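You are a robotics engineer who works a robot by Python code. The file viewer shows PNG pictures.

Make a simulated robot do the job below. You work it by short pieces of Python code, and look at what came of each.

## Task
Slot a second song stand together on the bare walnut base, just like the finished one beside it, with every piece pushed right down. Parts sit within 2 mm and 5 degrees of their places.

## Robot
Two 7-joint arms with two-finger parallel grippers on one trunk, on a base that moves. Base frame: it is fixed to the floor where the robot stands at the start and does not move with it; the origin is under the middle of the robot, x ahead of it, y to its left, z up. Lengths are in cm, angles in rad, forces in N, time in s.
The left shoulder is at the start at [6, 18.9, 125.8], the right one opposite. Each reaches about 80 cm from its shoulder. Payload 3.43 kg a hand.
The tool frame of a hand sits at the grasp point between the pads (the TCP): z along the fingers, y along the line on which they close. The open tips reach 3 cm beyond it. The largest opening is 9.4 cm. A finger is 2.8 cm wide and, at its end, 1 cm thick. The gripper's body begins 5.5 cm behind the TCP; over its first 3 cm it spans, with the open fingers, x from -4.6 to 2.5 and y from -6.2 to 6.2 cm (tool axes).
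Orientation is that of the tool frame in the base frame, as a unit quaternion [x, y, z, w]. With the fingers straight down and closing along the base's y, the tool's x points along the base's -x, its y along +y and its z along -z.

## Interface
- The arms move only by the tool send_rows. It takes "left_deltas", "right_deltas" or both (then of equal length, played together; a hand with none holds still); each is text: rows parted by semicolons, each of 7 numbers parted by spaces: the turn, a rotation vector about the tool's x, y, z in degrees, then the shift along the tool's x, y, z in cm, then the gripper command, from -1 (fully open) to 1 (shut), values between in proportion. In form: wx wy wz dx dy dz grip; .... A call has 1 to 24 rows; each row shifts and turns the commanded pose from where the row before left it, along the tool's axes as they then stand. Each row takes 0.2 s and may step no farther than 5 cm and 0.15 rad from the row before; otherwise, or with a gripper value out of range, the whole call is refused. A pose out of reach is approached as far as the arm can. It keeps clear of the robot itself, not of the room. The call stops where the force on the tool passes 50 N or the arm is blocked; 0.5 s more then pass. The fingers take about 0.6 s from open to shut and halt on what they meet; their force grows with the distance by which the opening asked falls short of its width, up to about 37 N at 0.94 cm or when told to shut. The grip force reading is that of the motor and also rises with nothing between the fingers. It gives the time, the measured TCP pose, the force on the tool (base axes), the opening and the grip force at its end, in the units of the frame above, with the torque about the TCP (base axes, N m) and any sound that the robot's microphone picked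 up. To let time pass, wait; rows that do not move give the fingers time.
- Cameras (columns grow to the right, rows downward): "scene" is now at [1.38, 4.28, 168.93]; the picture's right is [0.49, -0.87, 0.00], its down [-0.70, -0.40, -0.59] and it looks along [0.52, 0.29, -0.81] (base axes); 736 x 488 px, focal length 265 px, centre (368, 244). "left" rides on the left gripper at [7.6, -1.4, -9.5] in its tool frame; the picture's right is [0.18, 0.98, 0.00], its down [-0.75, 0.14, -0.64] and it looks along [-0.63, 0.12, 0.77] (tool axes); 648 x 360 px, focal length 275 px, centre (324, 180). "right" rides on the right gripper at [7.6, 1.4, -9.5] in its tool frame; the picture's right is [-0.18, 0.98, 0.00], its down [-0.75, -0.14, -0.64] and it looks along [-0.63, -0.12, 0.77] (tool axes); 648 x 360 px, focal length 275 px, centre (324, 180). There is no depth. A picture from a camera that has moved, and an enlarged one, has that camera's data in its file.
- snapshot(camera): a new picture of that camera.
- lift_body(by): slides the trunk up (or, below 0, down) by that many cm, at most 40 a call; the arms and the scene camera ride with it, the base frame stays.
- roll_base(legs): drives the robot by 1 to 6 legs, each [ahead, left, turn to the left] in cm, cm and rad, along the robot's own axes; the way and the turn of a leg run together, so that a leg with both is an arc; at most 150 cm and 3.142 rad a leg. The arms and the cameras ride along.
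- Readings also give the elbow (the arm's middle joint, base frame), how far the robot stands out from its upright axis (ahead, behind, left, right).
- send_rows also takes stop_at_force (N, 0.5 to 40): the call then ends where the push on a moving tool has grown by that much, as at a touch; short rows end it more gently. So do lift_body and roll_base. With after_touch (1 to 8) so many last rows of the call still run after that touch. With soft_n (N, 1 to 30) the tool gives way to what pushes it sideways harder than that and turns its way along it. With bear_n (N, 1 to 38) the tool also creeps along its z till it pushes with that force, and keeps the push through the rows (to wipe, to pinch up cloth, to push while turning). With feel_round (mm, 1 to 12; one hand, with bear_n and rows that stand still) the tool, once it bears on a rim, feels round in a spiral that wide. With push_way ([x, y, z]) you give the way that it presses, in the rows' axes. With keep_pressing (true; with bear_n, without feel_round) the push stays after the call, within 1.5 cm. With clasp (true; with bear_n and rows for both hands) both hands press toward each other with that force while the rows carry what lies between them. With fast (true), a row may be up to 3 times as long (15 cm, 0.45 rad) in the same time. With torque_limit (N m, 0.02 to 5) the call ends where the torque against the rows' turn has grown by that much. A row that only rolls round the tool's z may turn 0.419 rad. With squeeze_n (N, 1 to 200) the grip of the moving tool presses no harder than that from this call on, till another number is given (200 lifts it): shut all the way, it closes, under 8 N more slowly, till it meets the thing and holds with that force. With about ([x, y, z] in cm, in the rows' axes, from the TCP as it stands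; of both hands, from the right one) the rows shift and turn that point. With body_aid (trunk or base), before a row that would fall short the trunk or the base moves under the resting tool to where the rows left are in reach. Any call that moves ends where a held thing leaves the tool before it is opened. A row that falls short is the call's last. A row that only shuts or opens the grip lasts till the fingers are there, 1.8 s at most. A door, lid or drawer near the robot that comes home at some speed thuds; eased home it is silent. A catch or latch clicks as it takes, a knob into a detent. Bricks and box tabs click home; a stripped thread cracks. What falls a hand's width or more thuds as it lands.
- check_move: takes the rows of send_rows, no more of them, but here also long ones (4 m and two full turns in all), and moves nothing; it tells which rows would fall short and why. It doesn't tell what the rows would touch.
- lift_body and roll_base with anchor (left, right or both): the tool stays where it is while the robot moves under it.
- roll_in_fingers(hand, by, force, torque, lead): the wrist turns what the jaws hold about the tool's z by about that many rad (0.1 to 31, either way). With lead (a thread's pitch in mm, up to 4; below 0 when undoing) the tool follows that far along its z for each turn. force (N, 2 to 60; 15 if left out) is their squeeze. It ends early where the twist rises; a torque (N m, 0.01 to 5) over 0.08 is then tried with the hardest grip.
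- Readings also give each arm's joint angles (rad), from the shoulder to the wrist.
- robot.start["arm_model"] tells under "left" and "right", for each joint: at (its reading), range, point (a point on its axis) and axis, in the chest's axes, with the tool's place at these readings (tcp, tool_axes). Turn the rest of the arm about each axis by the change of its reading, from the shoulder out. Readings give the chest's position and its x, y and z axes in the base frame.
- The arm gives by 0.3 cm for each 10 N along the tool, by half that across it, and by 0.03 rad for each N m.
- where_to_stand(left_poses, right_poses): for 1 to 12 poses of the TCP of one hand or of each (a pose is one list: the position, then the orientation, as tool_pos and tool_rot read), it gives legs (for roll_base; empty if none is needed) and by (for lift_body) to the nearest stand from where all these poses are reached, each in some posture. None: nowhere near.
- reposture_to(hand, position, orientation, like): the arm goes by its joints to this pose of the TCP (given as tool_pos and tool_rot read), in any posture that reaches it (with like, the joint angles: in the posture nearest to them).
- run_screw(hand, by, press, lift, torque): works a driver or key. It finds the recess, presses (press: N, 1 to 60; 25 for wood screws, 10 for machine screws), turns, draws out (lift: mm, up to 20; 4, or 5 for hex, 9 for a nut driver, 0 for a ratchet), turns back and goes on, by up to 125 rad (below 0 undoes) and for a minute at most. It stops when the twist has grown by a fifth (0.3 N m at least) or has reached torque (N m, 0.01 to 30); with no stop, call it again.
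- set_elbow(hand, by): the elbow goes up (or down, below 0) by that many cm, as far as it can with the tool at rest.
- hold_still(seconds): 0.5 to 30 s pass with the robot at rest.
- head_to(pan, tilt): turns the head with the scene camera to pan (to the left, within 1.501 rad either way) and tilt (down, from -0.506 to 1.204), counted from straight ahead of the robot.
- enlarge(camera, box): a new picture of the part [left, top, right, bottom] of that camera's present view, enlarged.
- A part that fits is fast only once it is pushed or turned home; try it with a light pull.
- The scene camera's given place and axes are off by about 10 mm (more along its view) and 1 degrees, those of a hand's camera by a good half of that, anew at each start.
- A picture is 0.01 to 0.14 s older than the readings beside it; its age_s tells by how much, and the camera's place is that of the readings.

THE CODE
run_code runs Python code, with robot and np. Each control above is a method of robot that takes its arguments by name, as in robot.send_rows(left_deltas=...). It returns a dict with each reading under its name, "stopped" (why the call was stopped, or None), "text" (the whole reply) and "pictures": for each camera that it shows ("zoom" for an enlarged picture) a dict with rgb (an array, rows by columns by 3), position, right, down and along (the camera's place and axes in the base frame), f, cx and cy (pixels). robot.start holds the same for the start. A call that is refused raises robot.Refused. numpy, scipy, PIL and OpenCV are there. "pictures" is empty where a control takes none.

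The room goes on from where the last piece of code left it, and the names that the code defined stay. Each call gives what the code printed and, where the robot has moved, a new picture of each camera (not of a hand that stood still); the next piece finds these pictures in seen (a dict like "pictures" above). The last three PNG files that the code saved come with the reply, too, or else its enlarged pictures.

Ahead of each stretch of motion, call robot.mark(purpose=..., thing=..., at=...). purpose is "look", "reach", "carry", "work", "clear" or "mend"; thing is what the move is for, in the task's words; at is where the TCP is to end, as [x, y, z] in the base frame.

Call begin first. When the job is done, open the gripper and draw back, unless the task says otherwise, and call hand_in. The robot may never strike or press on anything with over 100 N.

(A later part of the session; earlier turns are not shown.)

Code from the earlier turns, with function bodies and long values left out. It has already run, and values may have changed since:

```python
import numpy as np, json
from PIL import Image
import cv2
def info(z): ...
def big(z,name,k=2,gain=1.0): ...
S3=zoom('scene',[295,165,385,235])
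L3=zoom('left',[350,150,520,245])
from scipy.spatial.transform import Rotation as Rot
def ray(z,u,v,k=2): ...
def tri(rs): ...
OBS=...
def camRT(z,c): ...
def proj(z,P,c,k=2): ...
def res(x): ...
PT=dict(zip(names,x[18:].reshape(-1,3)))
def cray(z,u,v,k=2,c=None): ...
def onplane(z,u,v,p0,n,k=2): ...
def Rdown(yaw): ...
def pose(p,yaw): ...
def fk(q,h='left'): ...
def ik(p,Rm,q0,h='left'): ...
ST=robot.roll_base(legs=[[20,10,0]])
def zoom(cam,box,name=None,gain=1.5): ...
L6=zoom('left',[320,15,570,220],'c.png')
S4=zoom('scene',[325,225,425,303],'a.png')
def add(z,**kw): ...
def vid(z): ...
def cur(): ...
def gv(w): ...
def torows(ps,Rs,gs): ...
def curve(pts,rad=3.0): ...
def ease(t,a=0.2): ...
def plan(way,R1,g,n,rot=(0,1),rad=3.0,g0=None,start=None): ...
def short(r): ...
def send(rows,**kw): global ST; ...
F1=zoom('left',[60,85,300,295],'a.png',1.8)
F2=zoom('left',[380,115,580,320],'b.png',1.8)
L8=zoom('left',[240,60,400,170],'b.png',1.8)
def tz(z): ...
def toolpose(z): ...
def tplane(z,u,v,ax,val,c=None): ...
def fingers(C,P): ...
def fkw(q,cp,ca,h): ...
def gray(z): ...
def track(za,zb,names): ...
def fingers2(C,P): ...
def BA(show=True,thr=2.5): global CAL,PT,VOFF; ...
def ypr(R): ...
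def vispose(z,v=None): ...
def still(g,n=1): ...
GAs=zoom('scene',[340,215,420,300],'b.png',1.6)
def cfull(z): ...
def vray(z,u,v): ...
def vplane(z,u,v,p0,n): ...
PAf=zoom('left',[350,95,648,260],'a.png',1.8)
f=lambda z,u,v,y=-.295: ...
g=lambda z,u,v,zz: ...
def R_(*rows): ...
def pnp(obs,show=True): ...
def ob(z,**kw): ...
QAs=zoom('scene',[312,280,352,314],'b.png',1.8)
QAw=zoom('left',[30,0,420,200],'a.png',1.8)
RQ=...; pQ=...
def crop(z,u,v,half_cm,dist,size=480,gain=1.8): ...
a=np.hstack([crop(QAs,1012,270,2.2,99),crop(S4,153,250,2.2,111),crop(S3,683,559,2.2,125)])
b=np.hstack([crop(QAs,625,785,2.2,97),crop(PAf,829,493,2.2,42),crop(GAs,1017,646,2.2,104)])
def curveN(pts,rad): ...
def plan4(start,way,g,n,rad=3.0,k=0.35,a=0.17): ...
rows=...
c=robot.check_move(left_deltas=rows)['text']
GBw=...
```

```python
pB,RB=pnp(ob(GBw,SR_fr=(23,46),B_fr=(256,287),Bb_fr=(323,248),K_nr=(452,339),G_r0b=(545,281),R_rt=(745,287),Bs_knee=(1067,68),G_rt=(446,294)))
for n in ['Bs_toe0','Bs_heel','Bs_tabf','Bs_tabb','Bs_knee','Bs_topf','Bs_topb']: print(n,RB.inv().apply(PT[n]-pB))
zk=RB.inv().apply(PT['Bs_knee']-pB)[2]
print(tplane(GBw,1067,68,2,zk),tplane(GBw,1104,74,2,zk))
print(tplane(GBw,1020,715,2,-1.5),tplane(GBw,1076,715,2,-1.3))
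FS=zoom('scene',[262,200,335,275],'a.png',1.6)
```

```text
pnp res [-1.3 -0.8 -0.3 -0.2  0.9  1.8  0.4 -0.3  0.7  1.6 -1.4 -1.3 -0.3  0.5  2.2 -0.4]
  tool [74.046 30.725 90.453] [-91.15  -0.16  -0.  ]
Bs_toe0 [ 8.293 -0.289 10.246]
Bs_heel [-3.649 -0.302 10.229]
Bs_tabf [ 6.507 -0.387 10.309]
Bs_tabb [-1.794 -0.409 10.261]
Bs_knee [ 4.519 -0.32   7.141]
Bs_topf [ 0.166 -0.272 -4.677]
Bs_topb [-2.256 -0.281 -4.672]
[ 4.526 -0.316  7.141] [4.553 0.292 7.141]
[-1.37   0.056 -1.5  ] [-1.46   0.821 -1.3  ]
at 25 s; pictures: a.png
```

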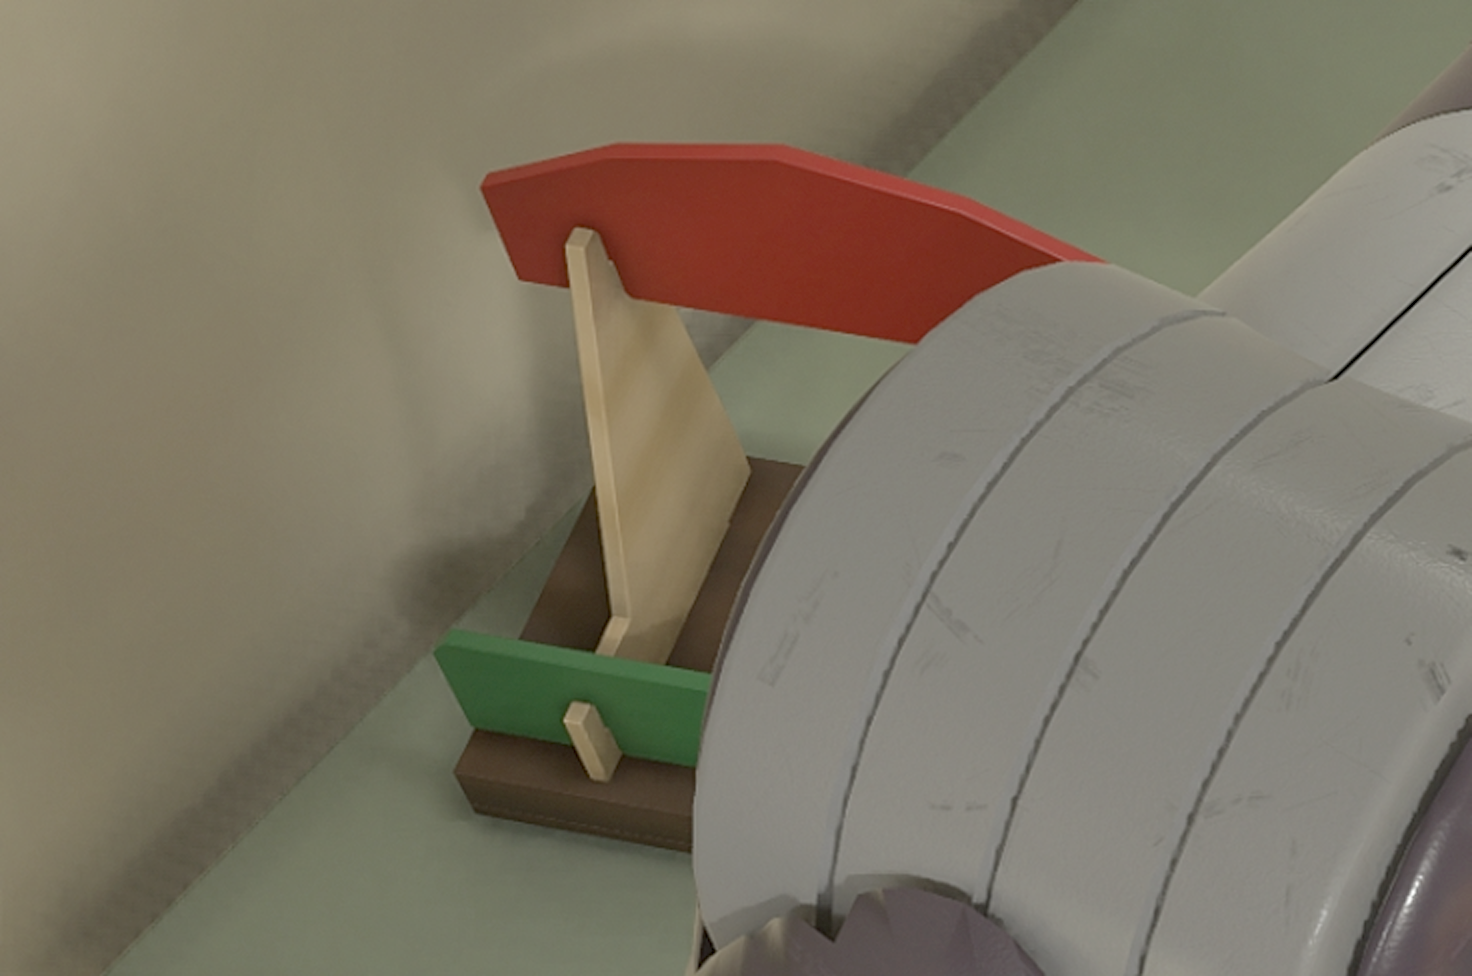

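```python
send(still(1))
GB=zoom('left',[270,0,390,125])
if 0.8<ST['left_grip_width']<1.1 and np.linalg.norm(ST['left_ft_force'])<5:
    cR=np.mean([PT[n] for n in ('SR_nl','SR_nr','SR_fl','SR_fr')],0)
    tB=cR-Rdown(-1.2).apply([2.34,-0.005,0]);print(tB)
    rows=plan4((pB,RB),[[pB[0],pB[1],99.6,-91.15],[tB[0],tB[1],99.0,-1.2],[tB[0],tB[1],93.15,-1.2]],1,24,a=0.22)
    c=robot.check_move(left_deltas=rows)['text'];print(c)
    if c.startswith('every row'):
        robot.mark(purpose='carry',thing='second side piece into the right slot of the walnut base',at=[float(tB[0]),float(tB[1]),90.95])
        send(rows)
        PB=zoom('left',[270,0,390,125],'a.png',1.8)
        PBw=zoom('left',[220,0,600,250],'b.png',1.8)
        PBs=zoom('scene',[335,280,400,345],'c.png',1.6)
```

```text
t 25.4 stop None pos [74.17 30.71 90.52] yaw/tilt [-91.13  -0.08  -0.08] F [-0.4, -0.1, 0.8] T [0.01, 0.03, 0.04] w 0.92 37.0 q [0.037, 0.995, 0.578, 0.942, -0.002, 0.623, -1.63]
   | left joints allow a turn about the tool's z of: [1.222, -4.538]
[53.165 32.362 80.507]
every row is in reach
t 30.4 stop None pos [53.11 32.57 93.21] yaw/tilt [-1.72  0.12 -0.11] F [0.2, 0.2, -0.7] T [0.01, 0.03, 0.01] w 0.92 36.8 q [0.133, 0.318, 1.073, 1.655, 0.009, 0.096, -0.173]
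   | left joints allow a turn about the tool's z of: [5.585, -5.934]
at 30 s; pictures: scene, left, a.png, b.png, c.png
```

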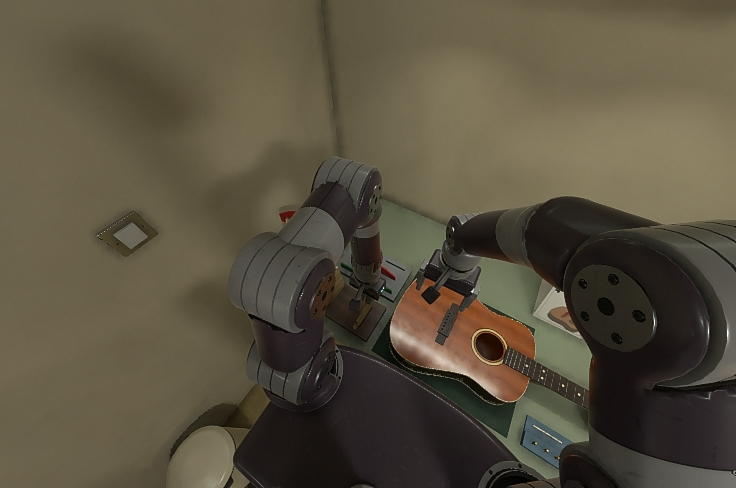

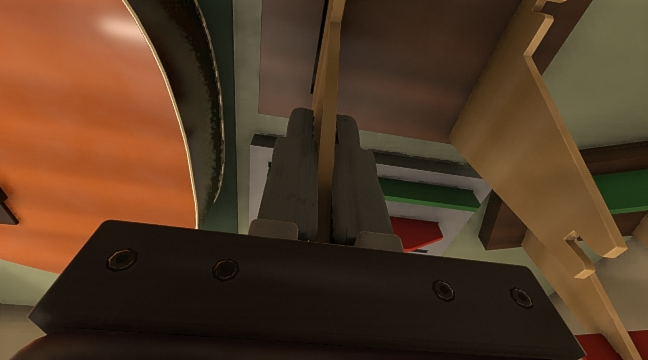

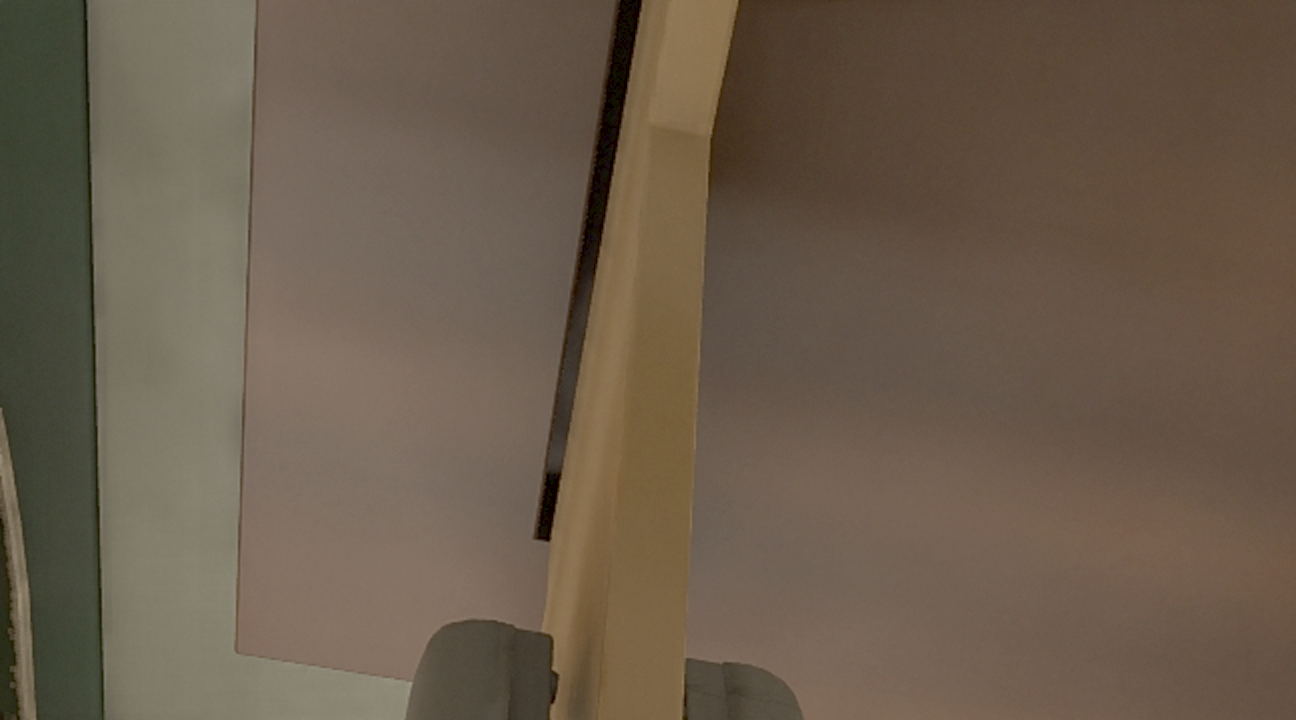

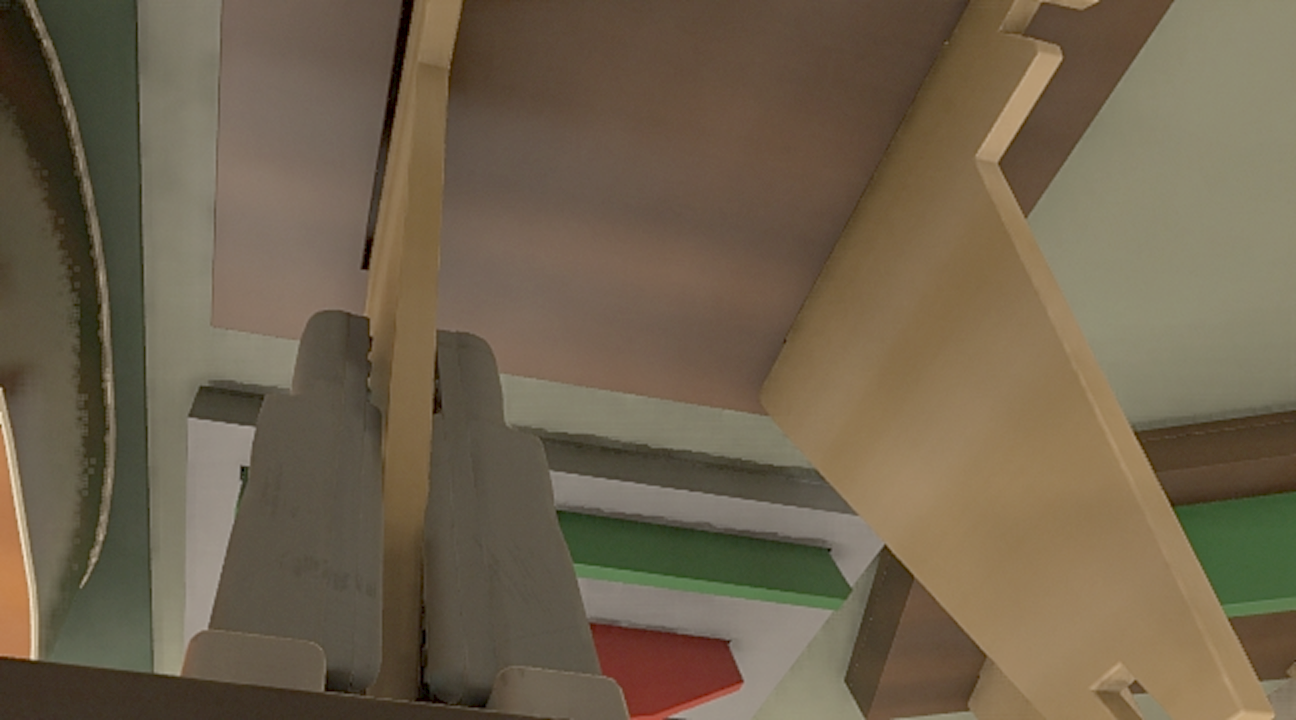

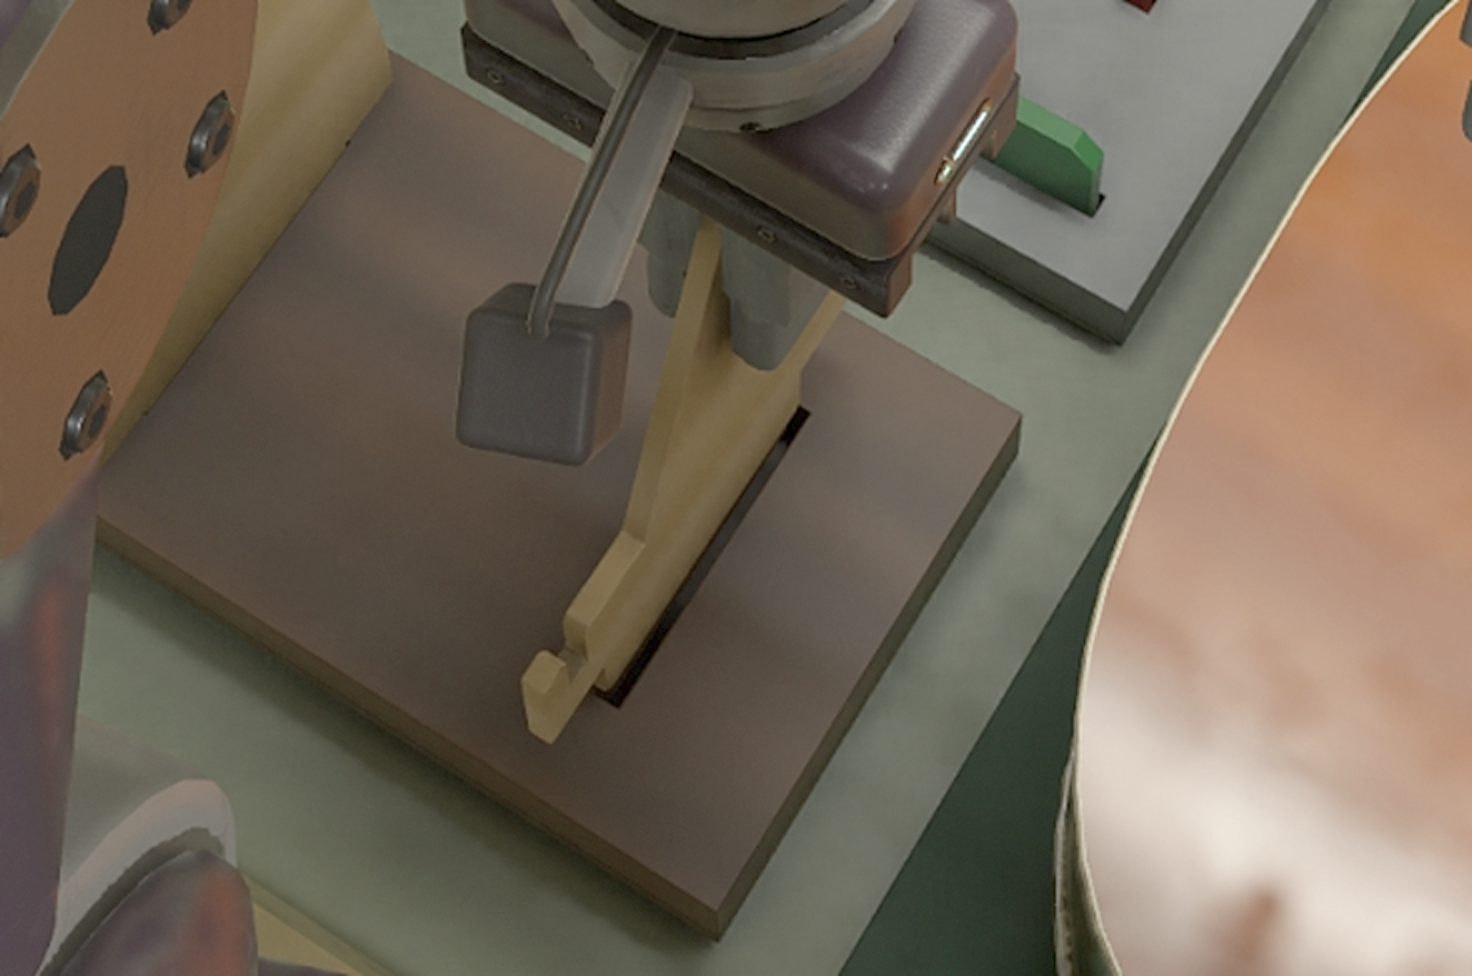

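```python
pP,RP=pnp(ob(PB,SR_fr=(532,539),B_fr=(235,652))+ob(PBw,K_nr=(188,417),G_l0=(828,549),R_l0=(727,640),R_lt=(744,679),SL_fr=(783,342),SL_nr=(944,42)))
pnp(ob(PBs,B_fr=(1023,415),B_nr=(719,909),K_nr=(1127,313),SR_nr=(619,709),SR_fr=(811,411),SL_fr=(351,143)))
for n in ('SR_nl','SR_nr','SR_fl','SR_fr'): print(n,RP.inv().apply(PT[n]-pP))
def edge_row(z,v,u0,u1,sign):
    g=z['rgb'].astype(float).sum(2)[int(v/2)-1:int(v/2)+2].mean(0)
    d=np.diff(g)*sign;i0=int(u0/2);i=i0+np.argmax(d[i0:int(u1/2)])
    w=np.clip(d[i-1:i+2],0,None);return 2*((w*np.arange(i-1,i+2)).sum()/w.sum()+1),2*(int(v/2)+.5)
zb=RP.inv().apply(PT['SR_fr']-pP)[2];zt=12.62-0.62
for v in (10,120,240,360,460):
    u=616-v*(616-532)/539
    a=edge_row(PB,v,u-8,u+8,-1);b=edge_row(PB,v,u+8,u+34,1)
    print(tplane(PB,*a,2,zb),tplane(PB,*b,2,zt))
print('knee',tplane(PB,650,124,2,7.14),tplane(PB,712,135,2,7.14))
print('slot',g(PBs,619,709,zb),g(PBs,811,411,zb))
print('tab',g(PBs,614,685,zt),g(PBs,800,402,zt))
print('toe0',g(PBs,551,744,10.4),'knee',g(PBs,644,543,7.14),g(PBs,622,531,7.14))
PBa=zoom('left',[440,0,648,300],'a.png',1.8)
```

```text
pnp res [ 1.7 -0.4 -0.8 -0.2 -0.2  0.5  0.4  0.1  0.3 -0.  -1.2  0.9 -0.3  0.2 -0.3 -0.4]
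  tool [53.057 32.596 93.211] [-1.69  0.06 -0.12]
pnp res [ 0.3  0.1 -1.2  1.6 -0.1 -1.9  0.8 -0.4  0.6  1.8 -0.4 -1.2]
SR_nl [ 6.267  0.067 12.71 ]
SR_nr [ 6.249 -0.58  12.709]
SR_fl [-1.833  0.122 12.704]
SR_fr [-1.83  -0.523 12.705]
[ 4.654 -0.57  12.705] [ 4.792 -0.298 12.   ]
[ 3.503 -0.559 12.705] [ 3.675 -0.301 12.   ]
[ 2.138 -0.56  12.705] [ 2.353 -0.303 12.   ]
[ 0.648 -0.547 12.705] [ 0.908 -0.306 12.   ]
[-0.705 -0.543 12.705] [-0.403 -0.311 12.   ]
knee [ 4.513 -0.257  7.14 ] [4.53  0.318 7.14 ]
slot [ 6.267 -0.571 12.705] [-1.86  -0.488 12.705]
tab [ 6.068 -0.34  12.   ] [-1.66  -0.316 12.   ]
toe0 [ 8.272 -0.265 10.4  ] knee [ 4.493 -0.283  7.14 ] [4.522 0.255 7.14 ]
at 30 s; pictures: a.png
```

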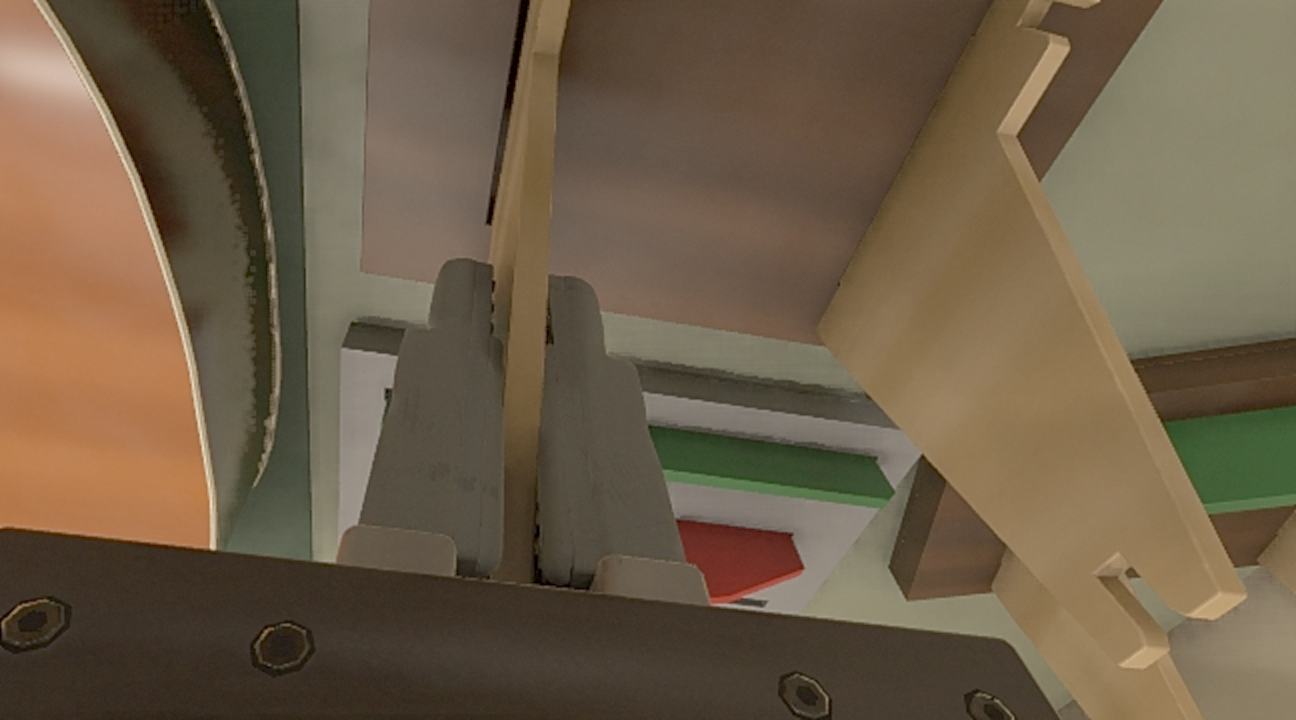

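```python
PBpose=(pP,RP)
robot.mark(purpose='work',thing='push the second side piece right down into the right slot',at=[53.14,32.38,90.95])
rows=R_([0,0,-.3,-.06,-.15,.05,1],[0,0,-.12,-.02,-.05,.12,1],[0,0,0,0,0,.18,1],[0,0,0,0,0,.25,1],[0,0,0,0,0,.25,1],*[[0,0,0,0,0,.3,1]]*4,*[[0,0,0,0,0,.15,1]]*6)
send(rows,stop_at_force=15)
QBw=zoom('left',[220,0,600,250],'b.png',1.8)
QBs=zoom('scene',[335,280,400,345],'c.png',1.6)
```

```text
t 34.0 stop stopped in row 15 (left hand): the force on the tool changed by as much as was asked; the commanded pose now lies on the row's line, as far along as the tool got pos [53.34 32.39 90.92] yaw/tilt [-1.15  0.12 -0.11] F [1.0, 1.4, 0.1] T [0.03, -0.04, -0.03] w 0.92 37.1 q [0.126, 0.36, 1.141, 1.559, 0.01, 0.084, -0.157]
   | left joints allow a turn about the tool's z of: [5.585, -5.934]
   | stopped in row 15 (left hand): the force on the tool changed by as much as was asked; the commanded pose now lies on the row's line, as far along as the tool got
at 34 s; pictures: scene, left, b.png, c.png
```

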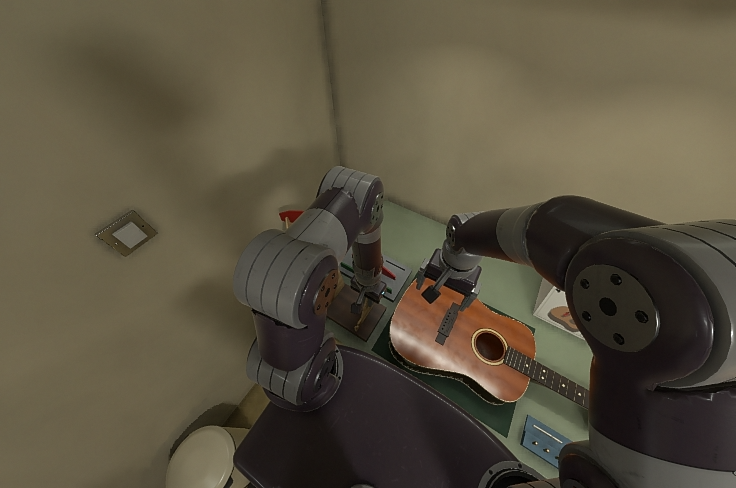

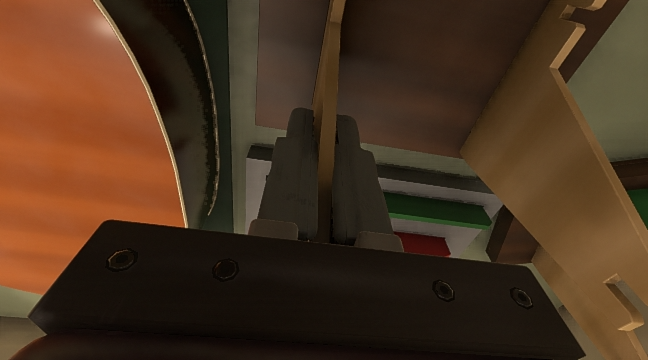

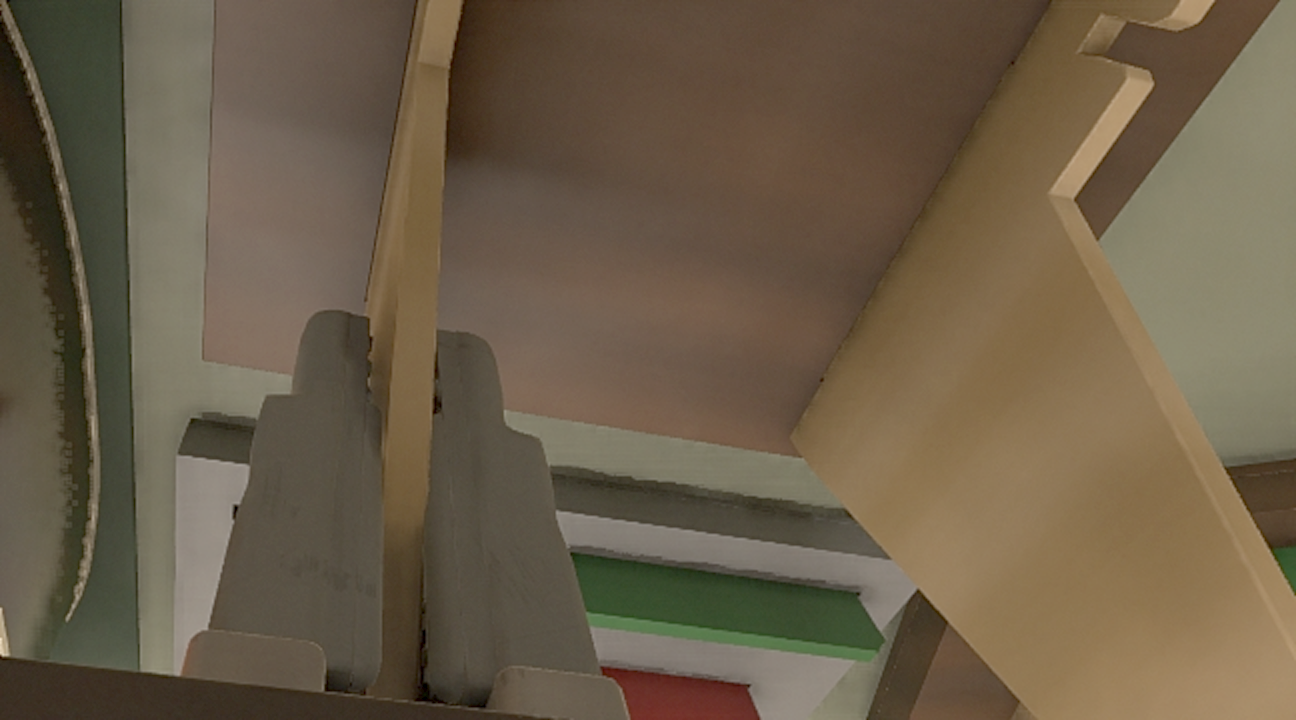

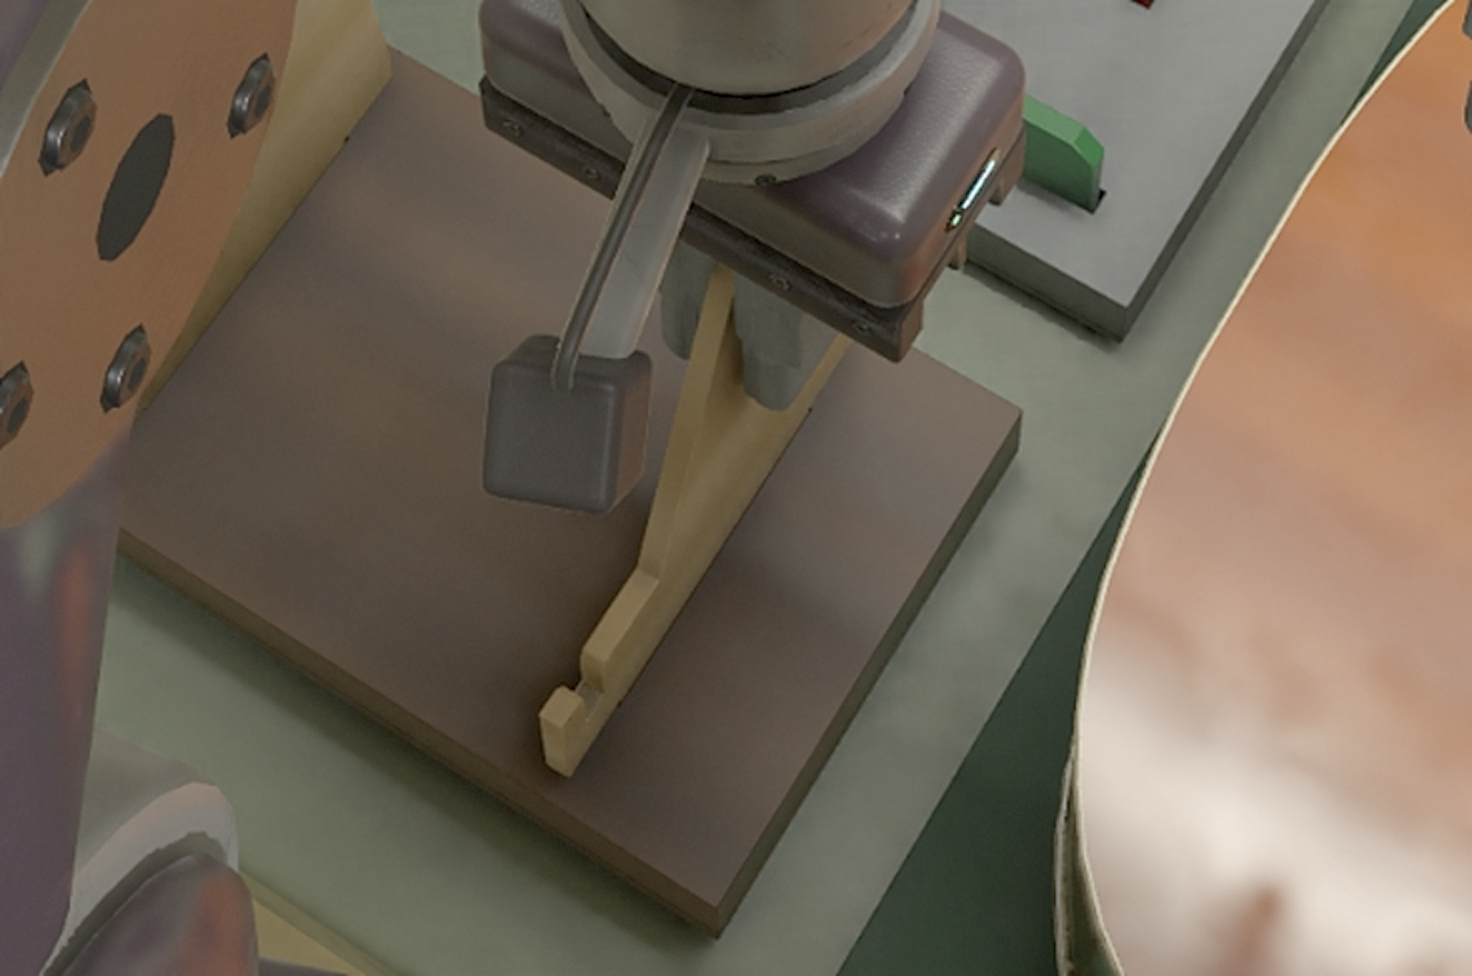

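```python
pQ,RQ=pnp(ob(QBw,SR_fr=(364,301),B_fr=(202,359),K_nr=(176,454),G_l0=(858,593),R_l0=(748,685),SL_fr=(819,380),SL_nr=(1011,62)))
print('rib end',tplane(F1,708,128,1,-4.72),tplane(F1,722,150,1,-4.55),tplane(F2,535,157,1,4.72),tplane(F2,460,287,1,4.72),tplane(L8,985,585,1,2.0))
YB=-1.22;ex=np.array([np.cos(np.radians(YB)),np.sin(np.radians(YB)),0]);ey=np.array([-ex[1],ex[0],0])
cL=np.mean([PT[n] for n in ('SL_nl','SL_nr','SL_fl','SL_fr')],0);cB=(cL+cR)/2
print(cL,cR,cB,np.degrees(np.arctan2(-(cL-cR)[0],(cL-cR)[1])))
def inB(P): d=np.array(P)-cB;return np.array([d@ex,d@ey,d[2]])
def frB(x,y,z): return cB+x*ex+y*ey+[0,0,z]
for n,z,u,v in [('n_front',QBw,1101,13),('n_back',QBw,1078,53),('knee',QBw,1049,194),('heel',QBw,790,437),('knee',PBa,997,132),('topf',PBa,1219,591),('tn_f',PBa,1118,552),('tn_b',PBa,1095,574),('topb',PBa,1119,665),('n_back',PBa,1018,25)]:
    print(n,inB(vplane(z,u,v,cL-0.29*ey,ey)))
for n in PT:
    if n[:2] in ('G_','R_'): print(n,PT[n])
```

```text
pnp res [ 0.7 -0.3 -0.7  0.2  0.5 -0.  -0.2  0.6 -0.9 -0.4  0.5  1.  -0.4 -0.4]
  tool [53.185 32.411 90.888] [-1.19  0.06 -0.13]
rib end [ 1.336 -4.72   0.466] [ 1.137 -4.55   0.366] [1.251 4.72  0.45 ] [-1.107  4.72   0.569] [1.293 2.    0.456]
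[51.12  45.423 80.501] [50.825 32.406 80.507] [50.973 38.914 80.504] -1.2999631938590324
n_front [-5.166  6.22   1.622]
n_back [-4.487  6.22   1.689]
knee [-2.225  6.22   3.272]
heel [5.895 6.22  0.121]
knee [-2.254  6.22   3.289]
topf [ 2.102  6.22  15.022]
tn_f [ 2.959  6.22  13.448]
tn_b [ 3.623  6.22  13.481]
topb [ 4.442  6.22  15.053]
n_back [-4.533  6.22   1.714]
G_l0 [63.142 50.916 80.176]
G_r0 [62.714 28.871 80.097]
G_rt [62.791 29.479 82.866]
R_l0 [68.619 49.268 80.163]
R_r0 [68.255 30.259 80.12 ]
R_top [68.486 39.78  85.553]
R_lt [68.7   49.268 82.213]
R_rt [68.246 30.317 82.333]
G_lt [63.081 50.359 83.16 ]
G_r0b [63.313 28.693 80.093]
at 34 s; pictures: none, as the robot has not moved
```

```python
rows=still(gv(3.2))+'; '+plan4((pQ,RQ),[[pQ[0],pQ[1],102.3,-1.2],[63.26,40.7,101.5,-91.2],[63.26,40.7,83.75,-91.2]],gv(3.2),23,k=0.45)
c=robot.check_move(left_deltas=rows)['text'];print(c)
if c.startswith('every row'):
    robot.mark(purpose='reach',thing='green front rail',at=[63.26,40.7,83.75])
    send(rows)
    GGw=zoom('left',[0,0,500,240],'a.png',1.8)
    GG=zoom('left',[270,0,390,125],'b.png',1.8)
    GGs=zoom('scene',[325,250,425,345],'c.png',1.6)
```

```text
every row is in reach
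t 39.4 stop None pos [63.33 40.79 83.71] yaw/tilt [-91.14   0.24   0.25] F [0.5, -0.7, 0.2] T [-0.01, 0.04, 0.02] w 3.24 0.1 q [0.3, 0.918, 0.833, 1.089, -0.021, 0.305, -1.873]
   | left joints allow a turn about the tool's z of: [1.047, -4.887]
at 39 s; pictures: scene, left, a.png, b.png, c.png
```

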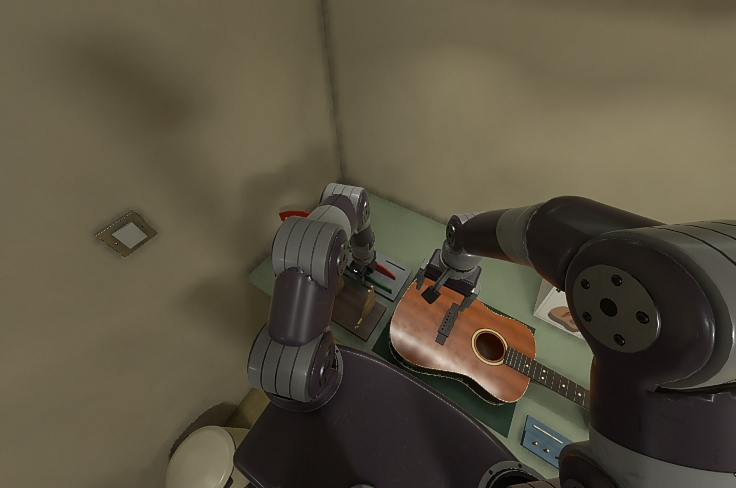

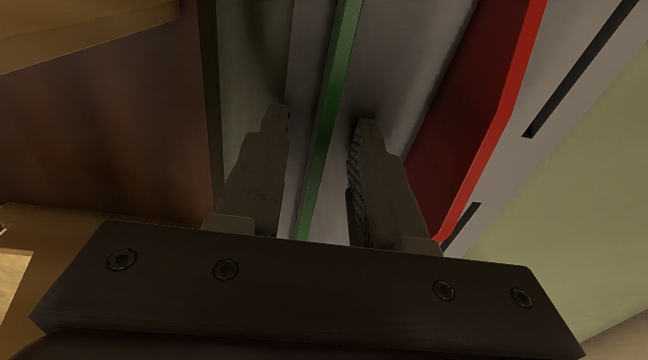

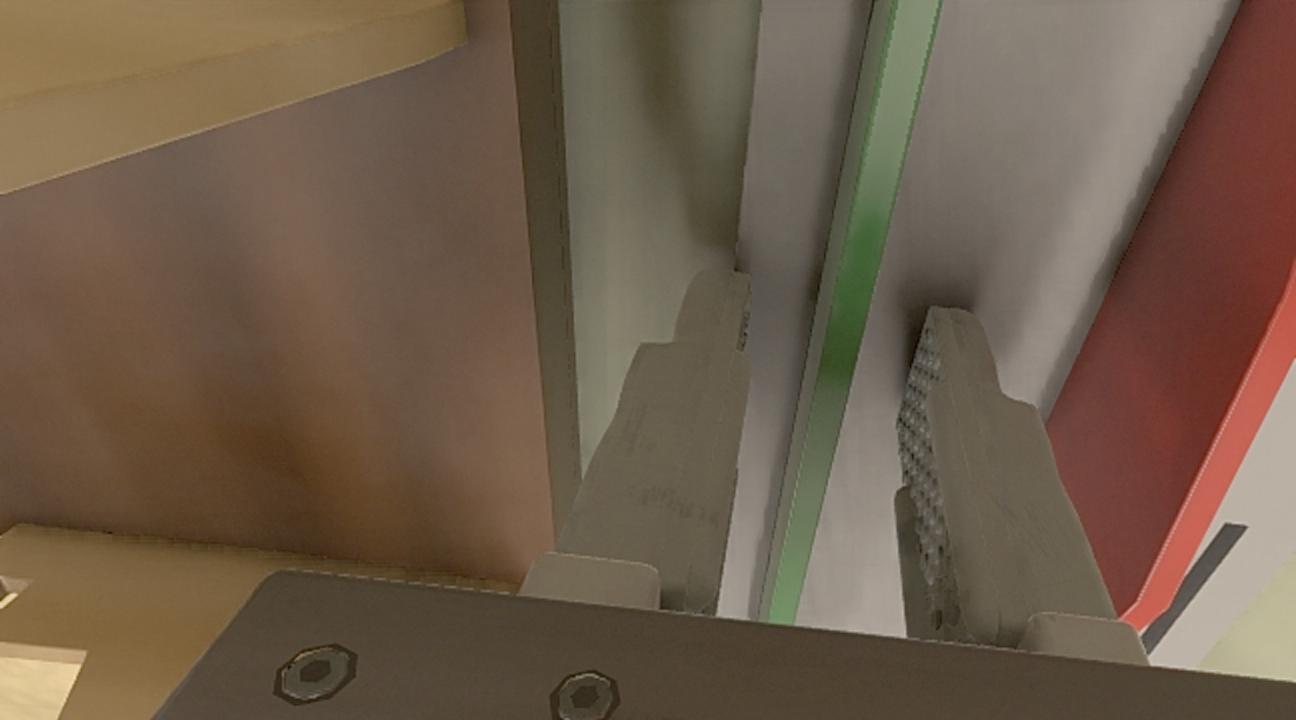

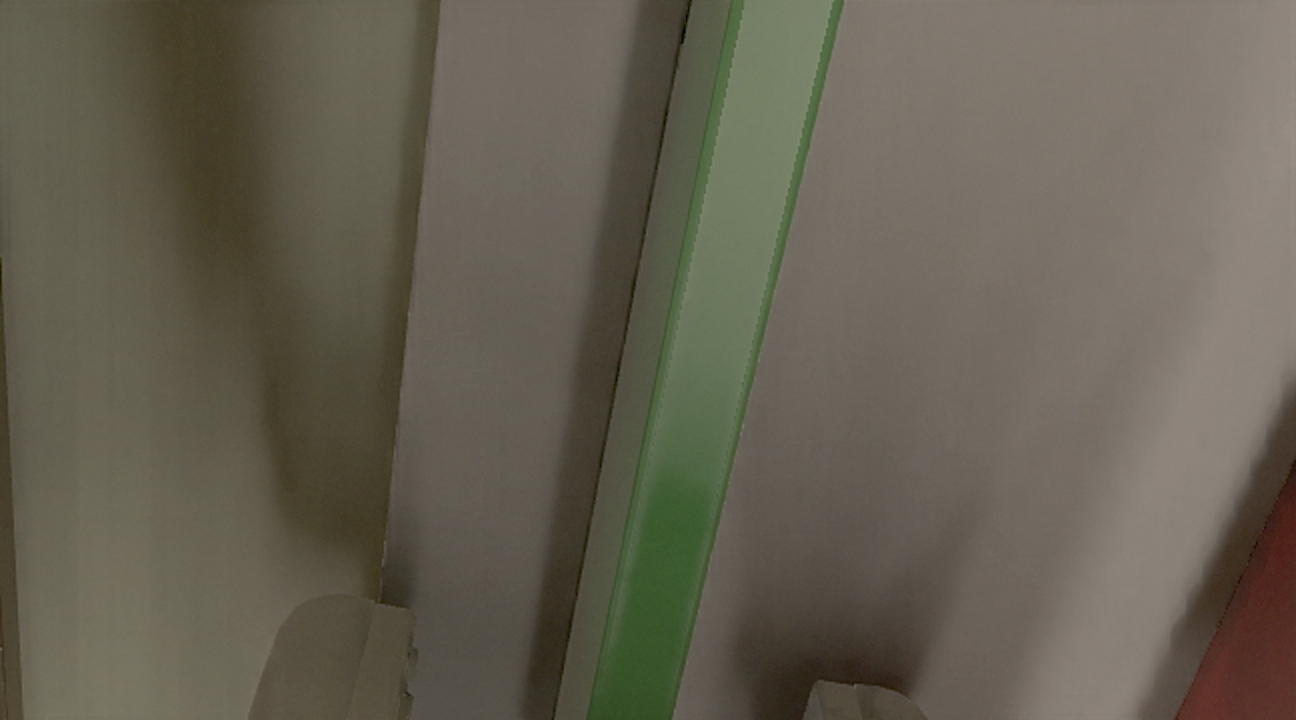

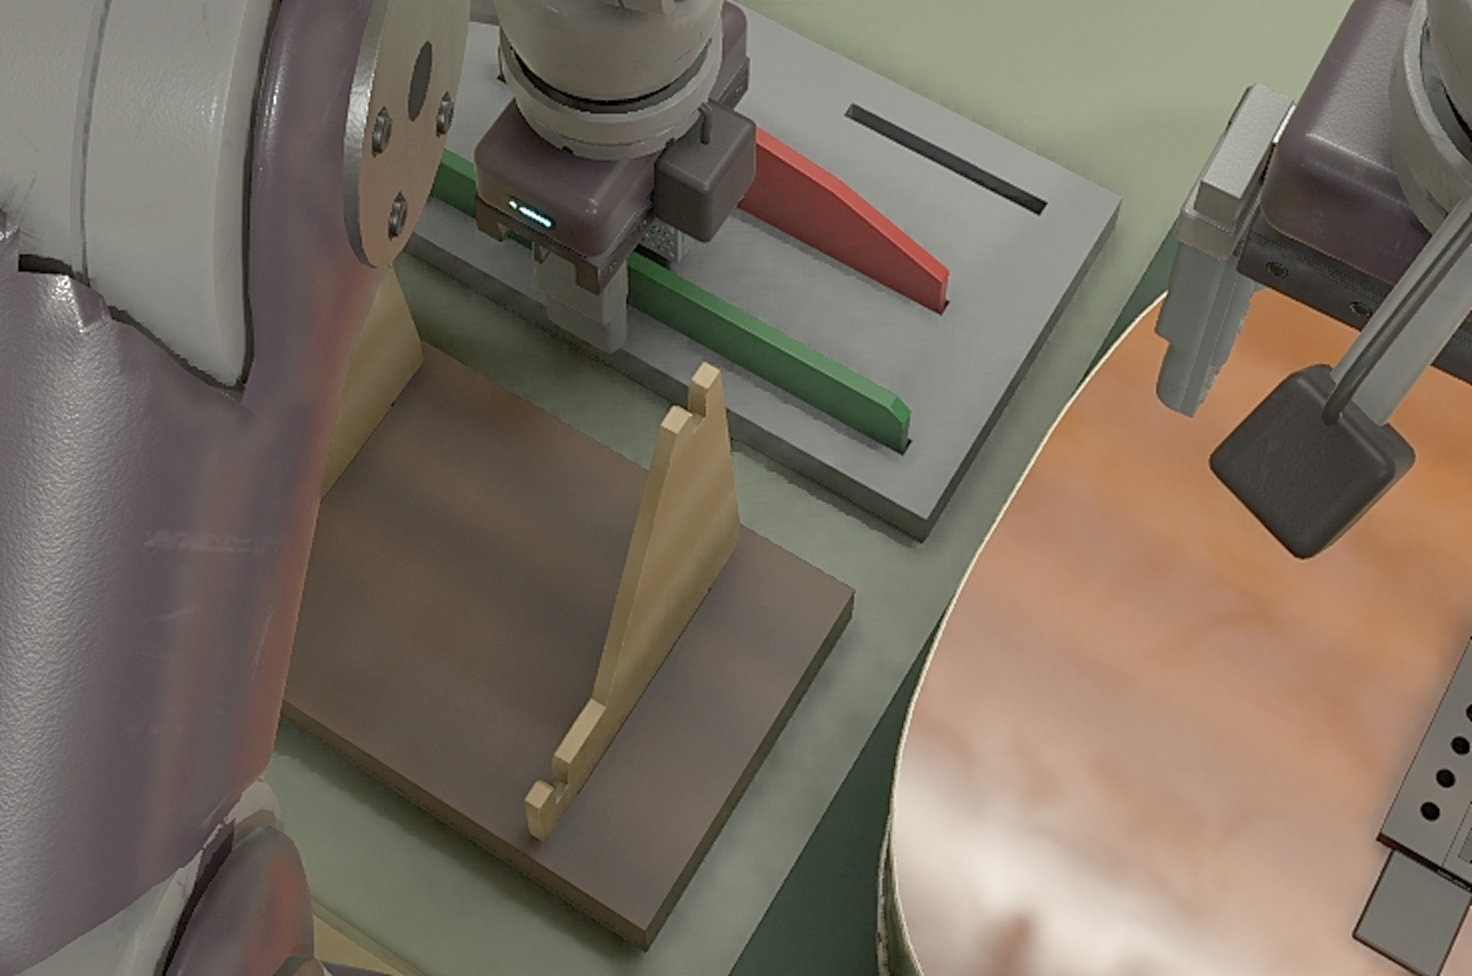

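```python
GGr=zoom('left',[400,60,648,260],'a.png',1.8)
for zt in (0.6,0.8,1.0):
    print(zt,tplane(GG,730,2,2,zt),tplane(GG,843,2,2,zt),tplane(GG,590,718,2,zt),tplane(GG,673,718,2,zt),tplane(GGw,768,620,2,zt),tplane(GGw,795,620,2,zt))
print('slot edge',tplane(GG,686,2,2,3.6),tplane(GG,554,718,2,3.6),tplane(GGw,759,620,2,3.6))
GGR=zoom('right',[410,10,630,130],'b.png',1.8)
```

```text
0.6 [ 6.229 -0.343  0.6  ] [6.339 0.241 0.6  ] [ 1.968 -0.33   0.6  ] [2.072 0.237 0.6  ] [-5.428 -0.376  0.6  ] [-5.323  0.207  0.6  ]
0.8 [ 6.209 -0.325  0.8  ] [6.32  0.271 0.8  ] [ 1.861 -0.312  0.8  ] [1.967 0.267 0.8  ] [-5.684 -0.359  0.8  ] [-5.578  0.236  0.8  ]
1.0 [ 6.188 -0.307  1.   ] [6.302 0.3   1.   ] [ 1.754 -0.293  1.   ] [1.863 0.297 1.   ] [-5.941 -0.342  1.   ] [-5.833  0.265  1.   ]
slot edge [ 5.867 -0.371  3.6  ] [ 0.306 -0.377  3.6  ] [-9.324 -0.371  3.6  ]
at 39 s; pictures: a.png, b.png
```

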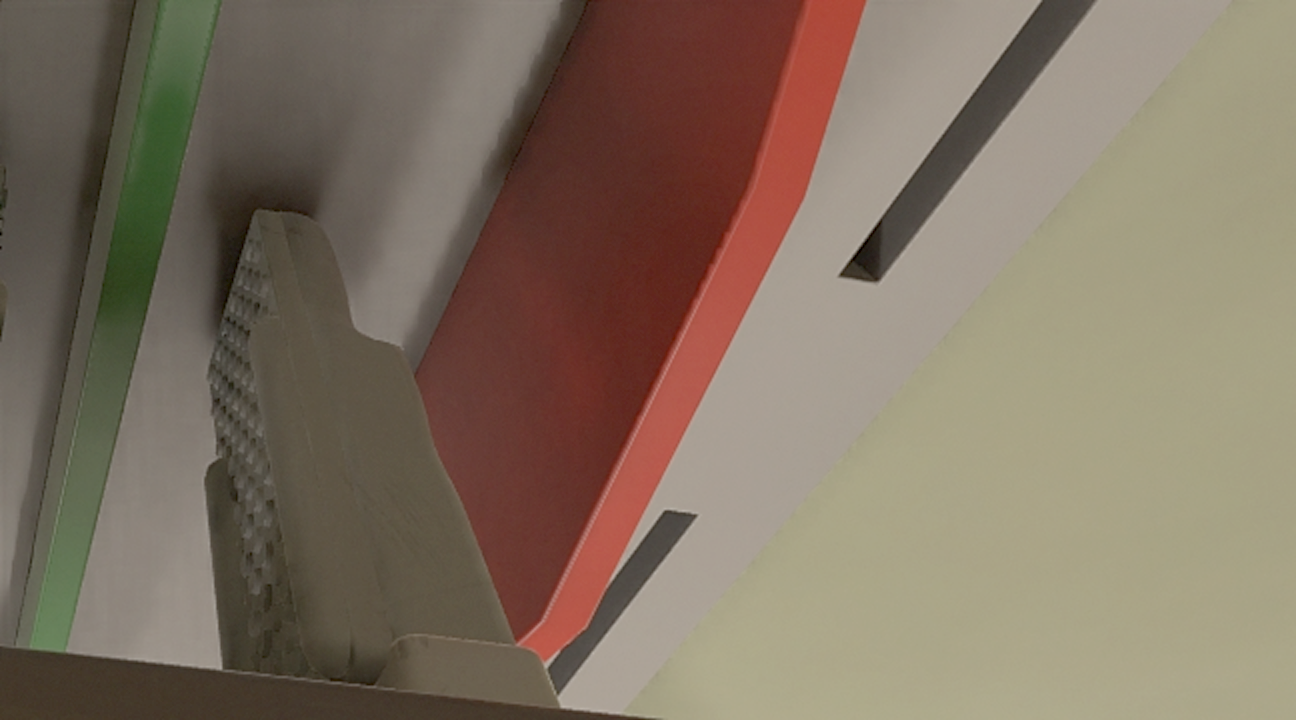

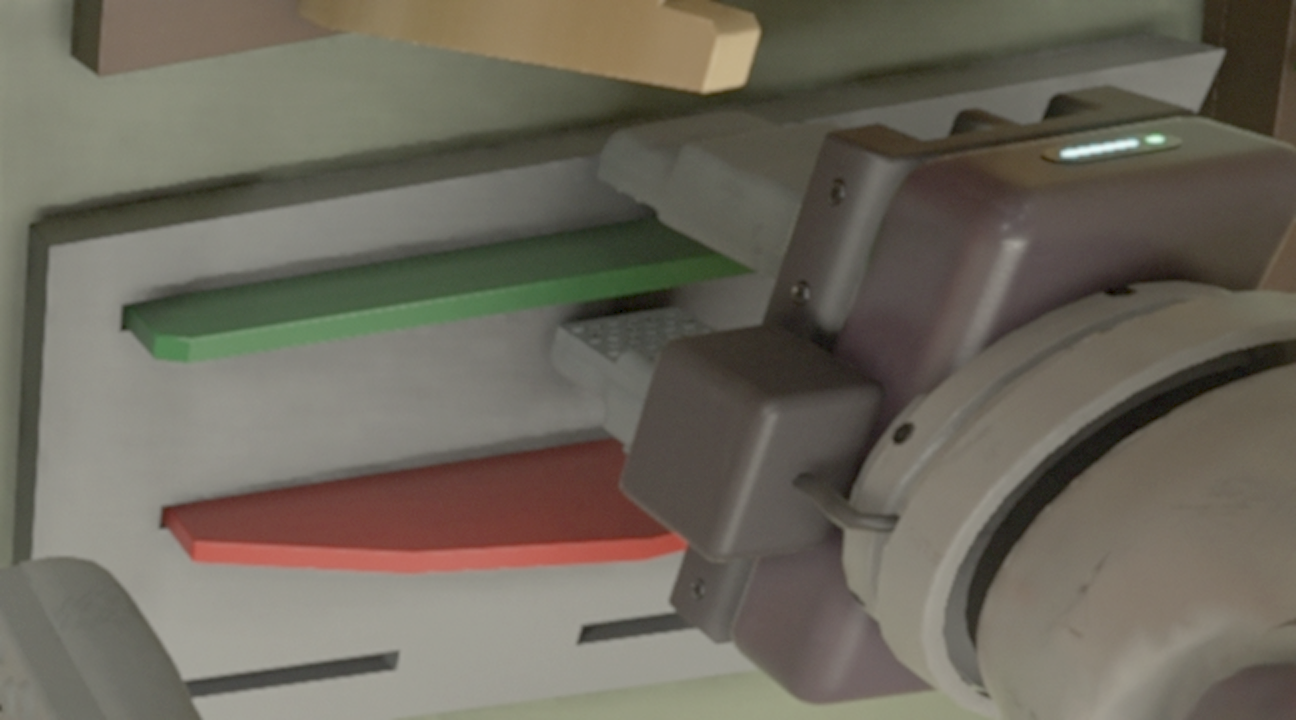

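```python
OBS['Bs_tabf']=[];OBS['Bs_tabb']=[]
add(GGr,A_tabb=(837,276),KA_br=(879,282),Bs_tabf=(665,510),KB_bl=(699,514),R_top=(749,187))
add(GGw,SR_nl=(16,523))
add(GGs,Bs_tabf=(843,115),KB_bl=(853,103),Bs_tabb=(1039,215),K_fr=(1122,199),K_nr=(927,522),B_fr=(855,591),B_nr=(648,933),R_rt=(943,281),SL_fr=(395,403),G_r0b=(913,443))
add(GGR,Bs_tabf=(400,651),KB_bl=(397,668),A_tabb=(581,627),KA_br=(577,644),K_nr=(49,247),K_nl=(1227,48),B_fr=(98,75),R_rt=(193,543))
send(still(1))
GG2=zoom('left',[270,0,390,125])
if 0.3<ST['left_grip_width']<0.75 and np.linalg.norm(ST['left_ft_force'])<6:
    p0,R0=cur()
    robot.mark(purpose='carry',thing='green front rail into the toe notches',at=[46.15,39.8,86.1])
    send(plan([p0+[0,0,18.8]],R0,1,12,start=(p0,R0)))
    HG=zoom('left',[0,0,420,235],'a.png',1.8)
    HGs=zoom('scene',[325,230,425,345],'b.png',1.6)
    HGr=zoom('right',[410,0,648,190],'c.png',1.8)
```

```text
t 39.9 stop None pos [63.33 40.82 83.68] yaw/tilt [-91.3    0.32   0.17] F [-0.6, -1.2, 0.5] T [0.03, 0.02, -0.03] w 0.47 36.9 q [0.3, 0.92, 0.831, 1.087, -0.019, 0.307, -1.876]
   | left joints allow a turn about the tool's z of: [1.047, -4.887]
t 42.8 stop None pos [ 63.35  40.74 102.52] yaw/tilt [-91.3    0.24   0.25] F [1.0, 0.2, 0.4] T [0.01, 0.0, -0.03] w 0.47 37.1 q [0.302, 0.361, 0.77, 1.443, -0.009, 0.565, -1.887]
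   | left joints allow a turn about the tool's z of: [1.047, -4.887]
at 43 s; pictures: scene, left, a.png, b.png, c.png
```

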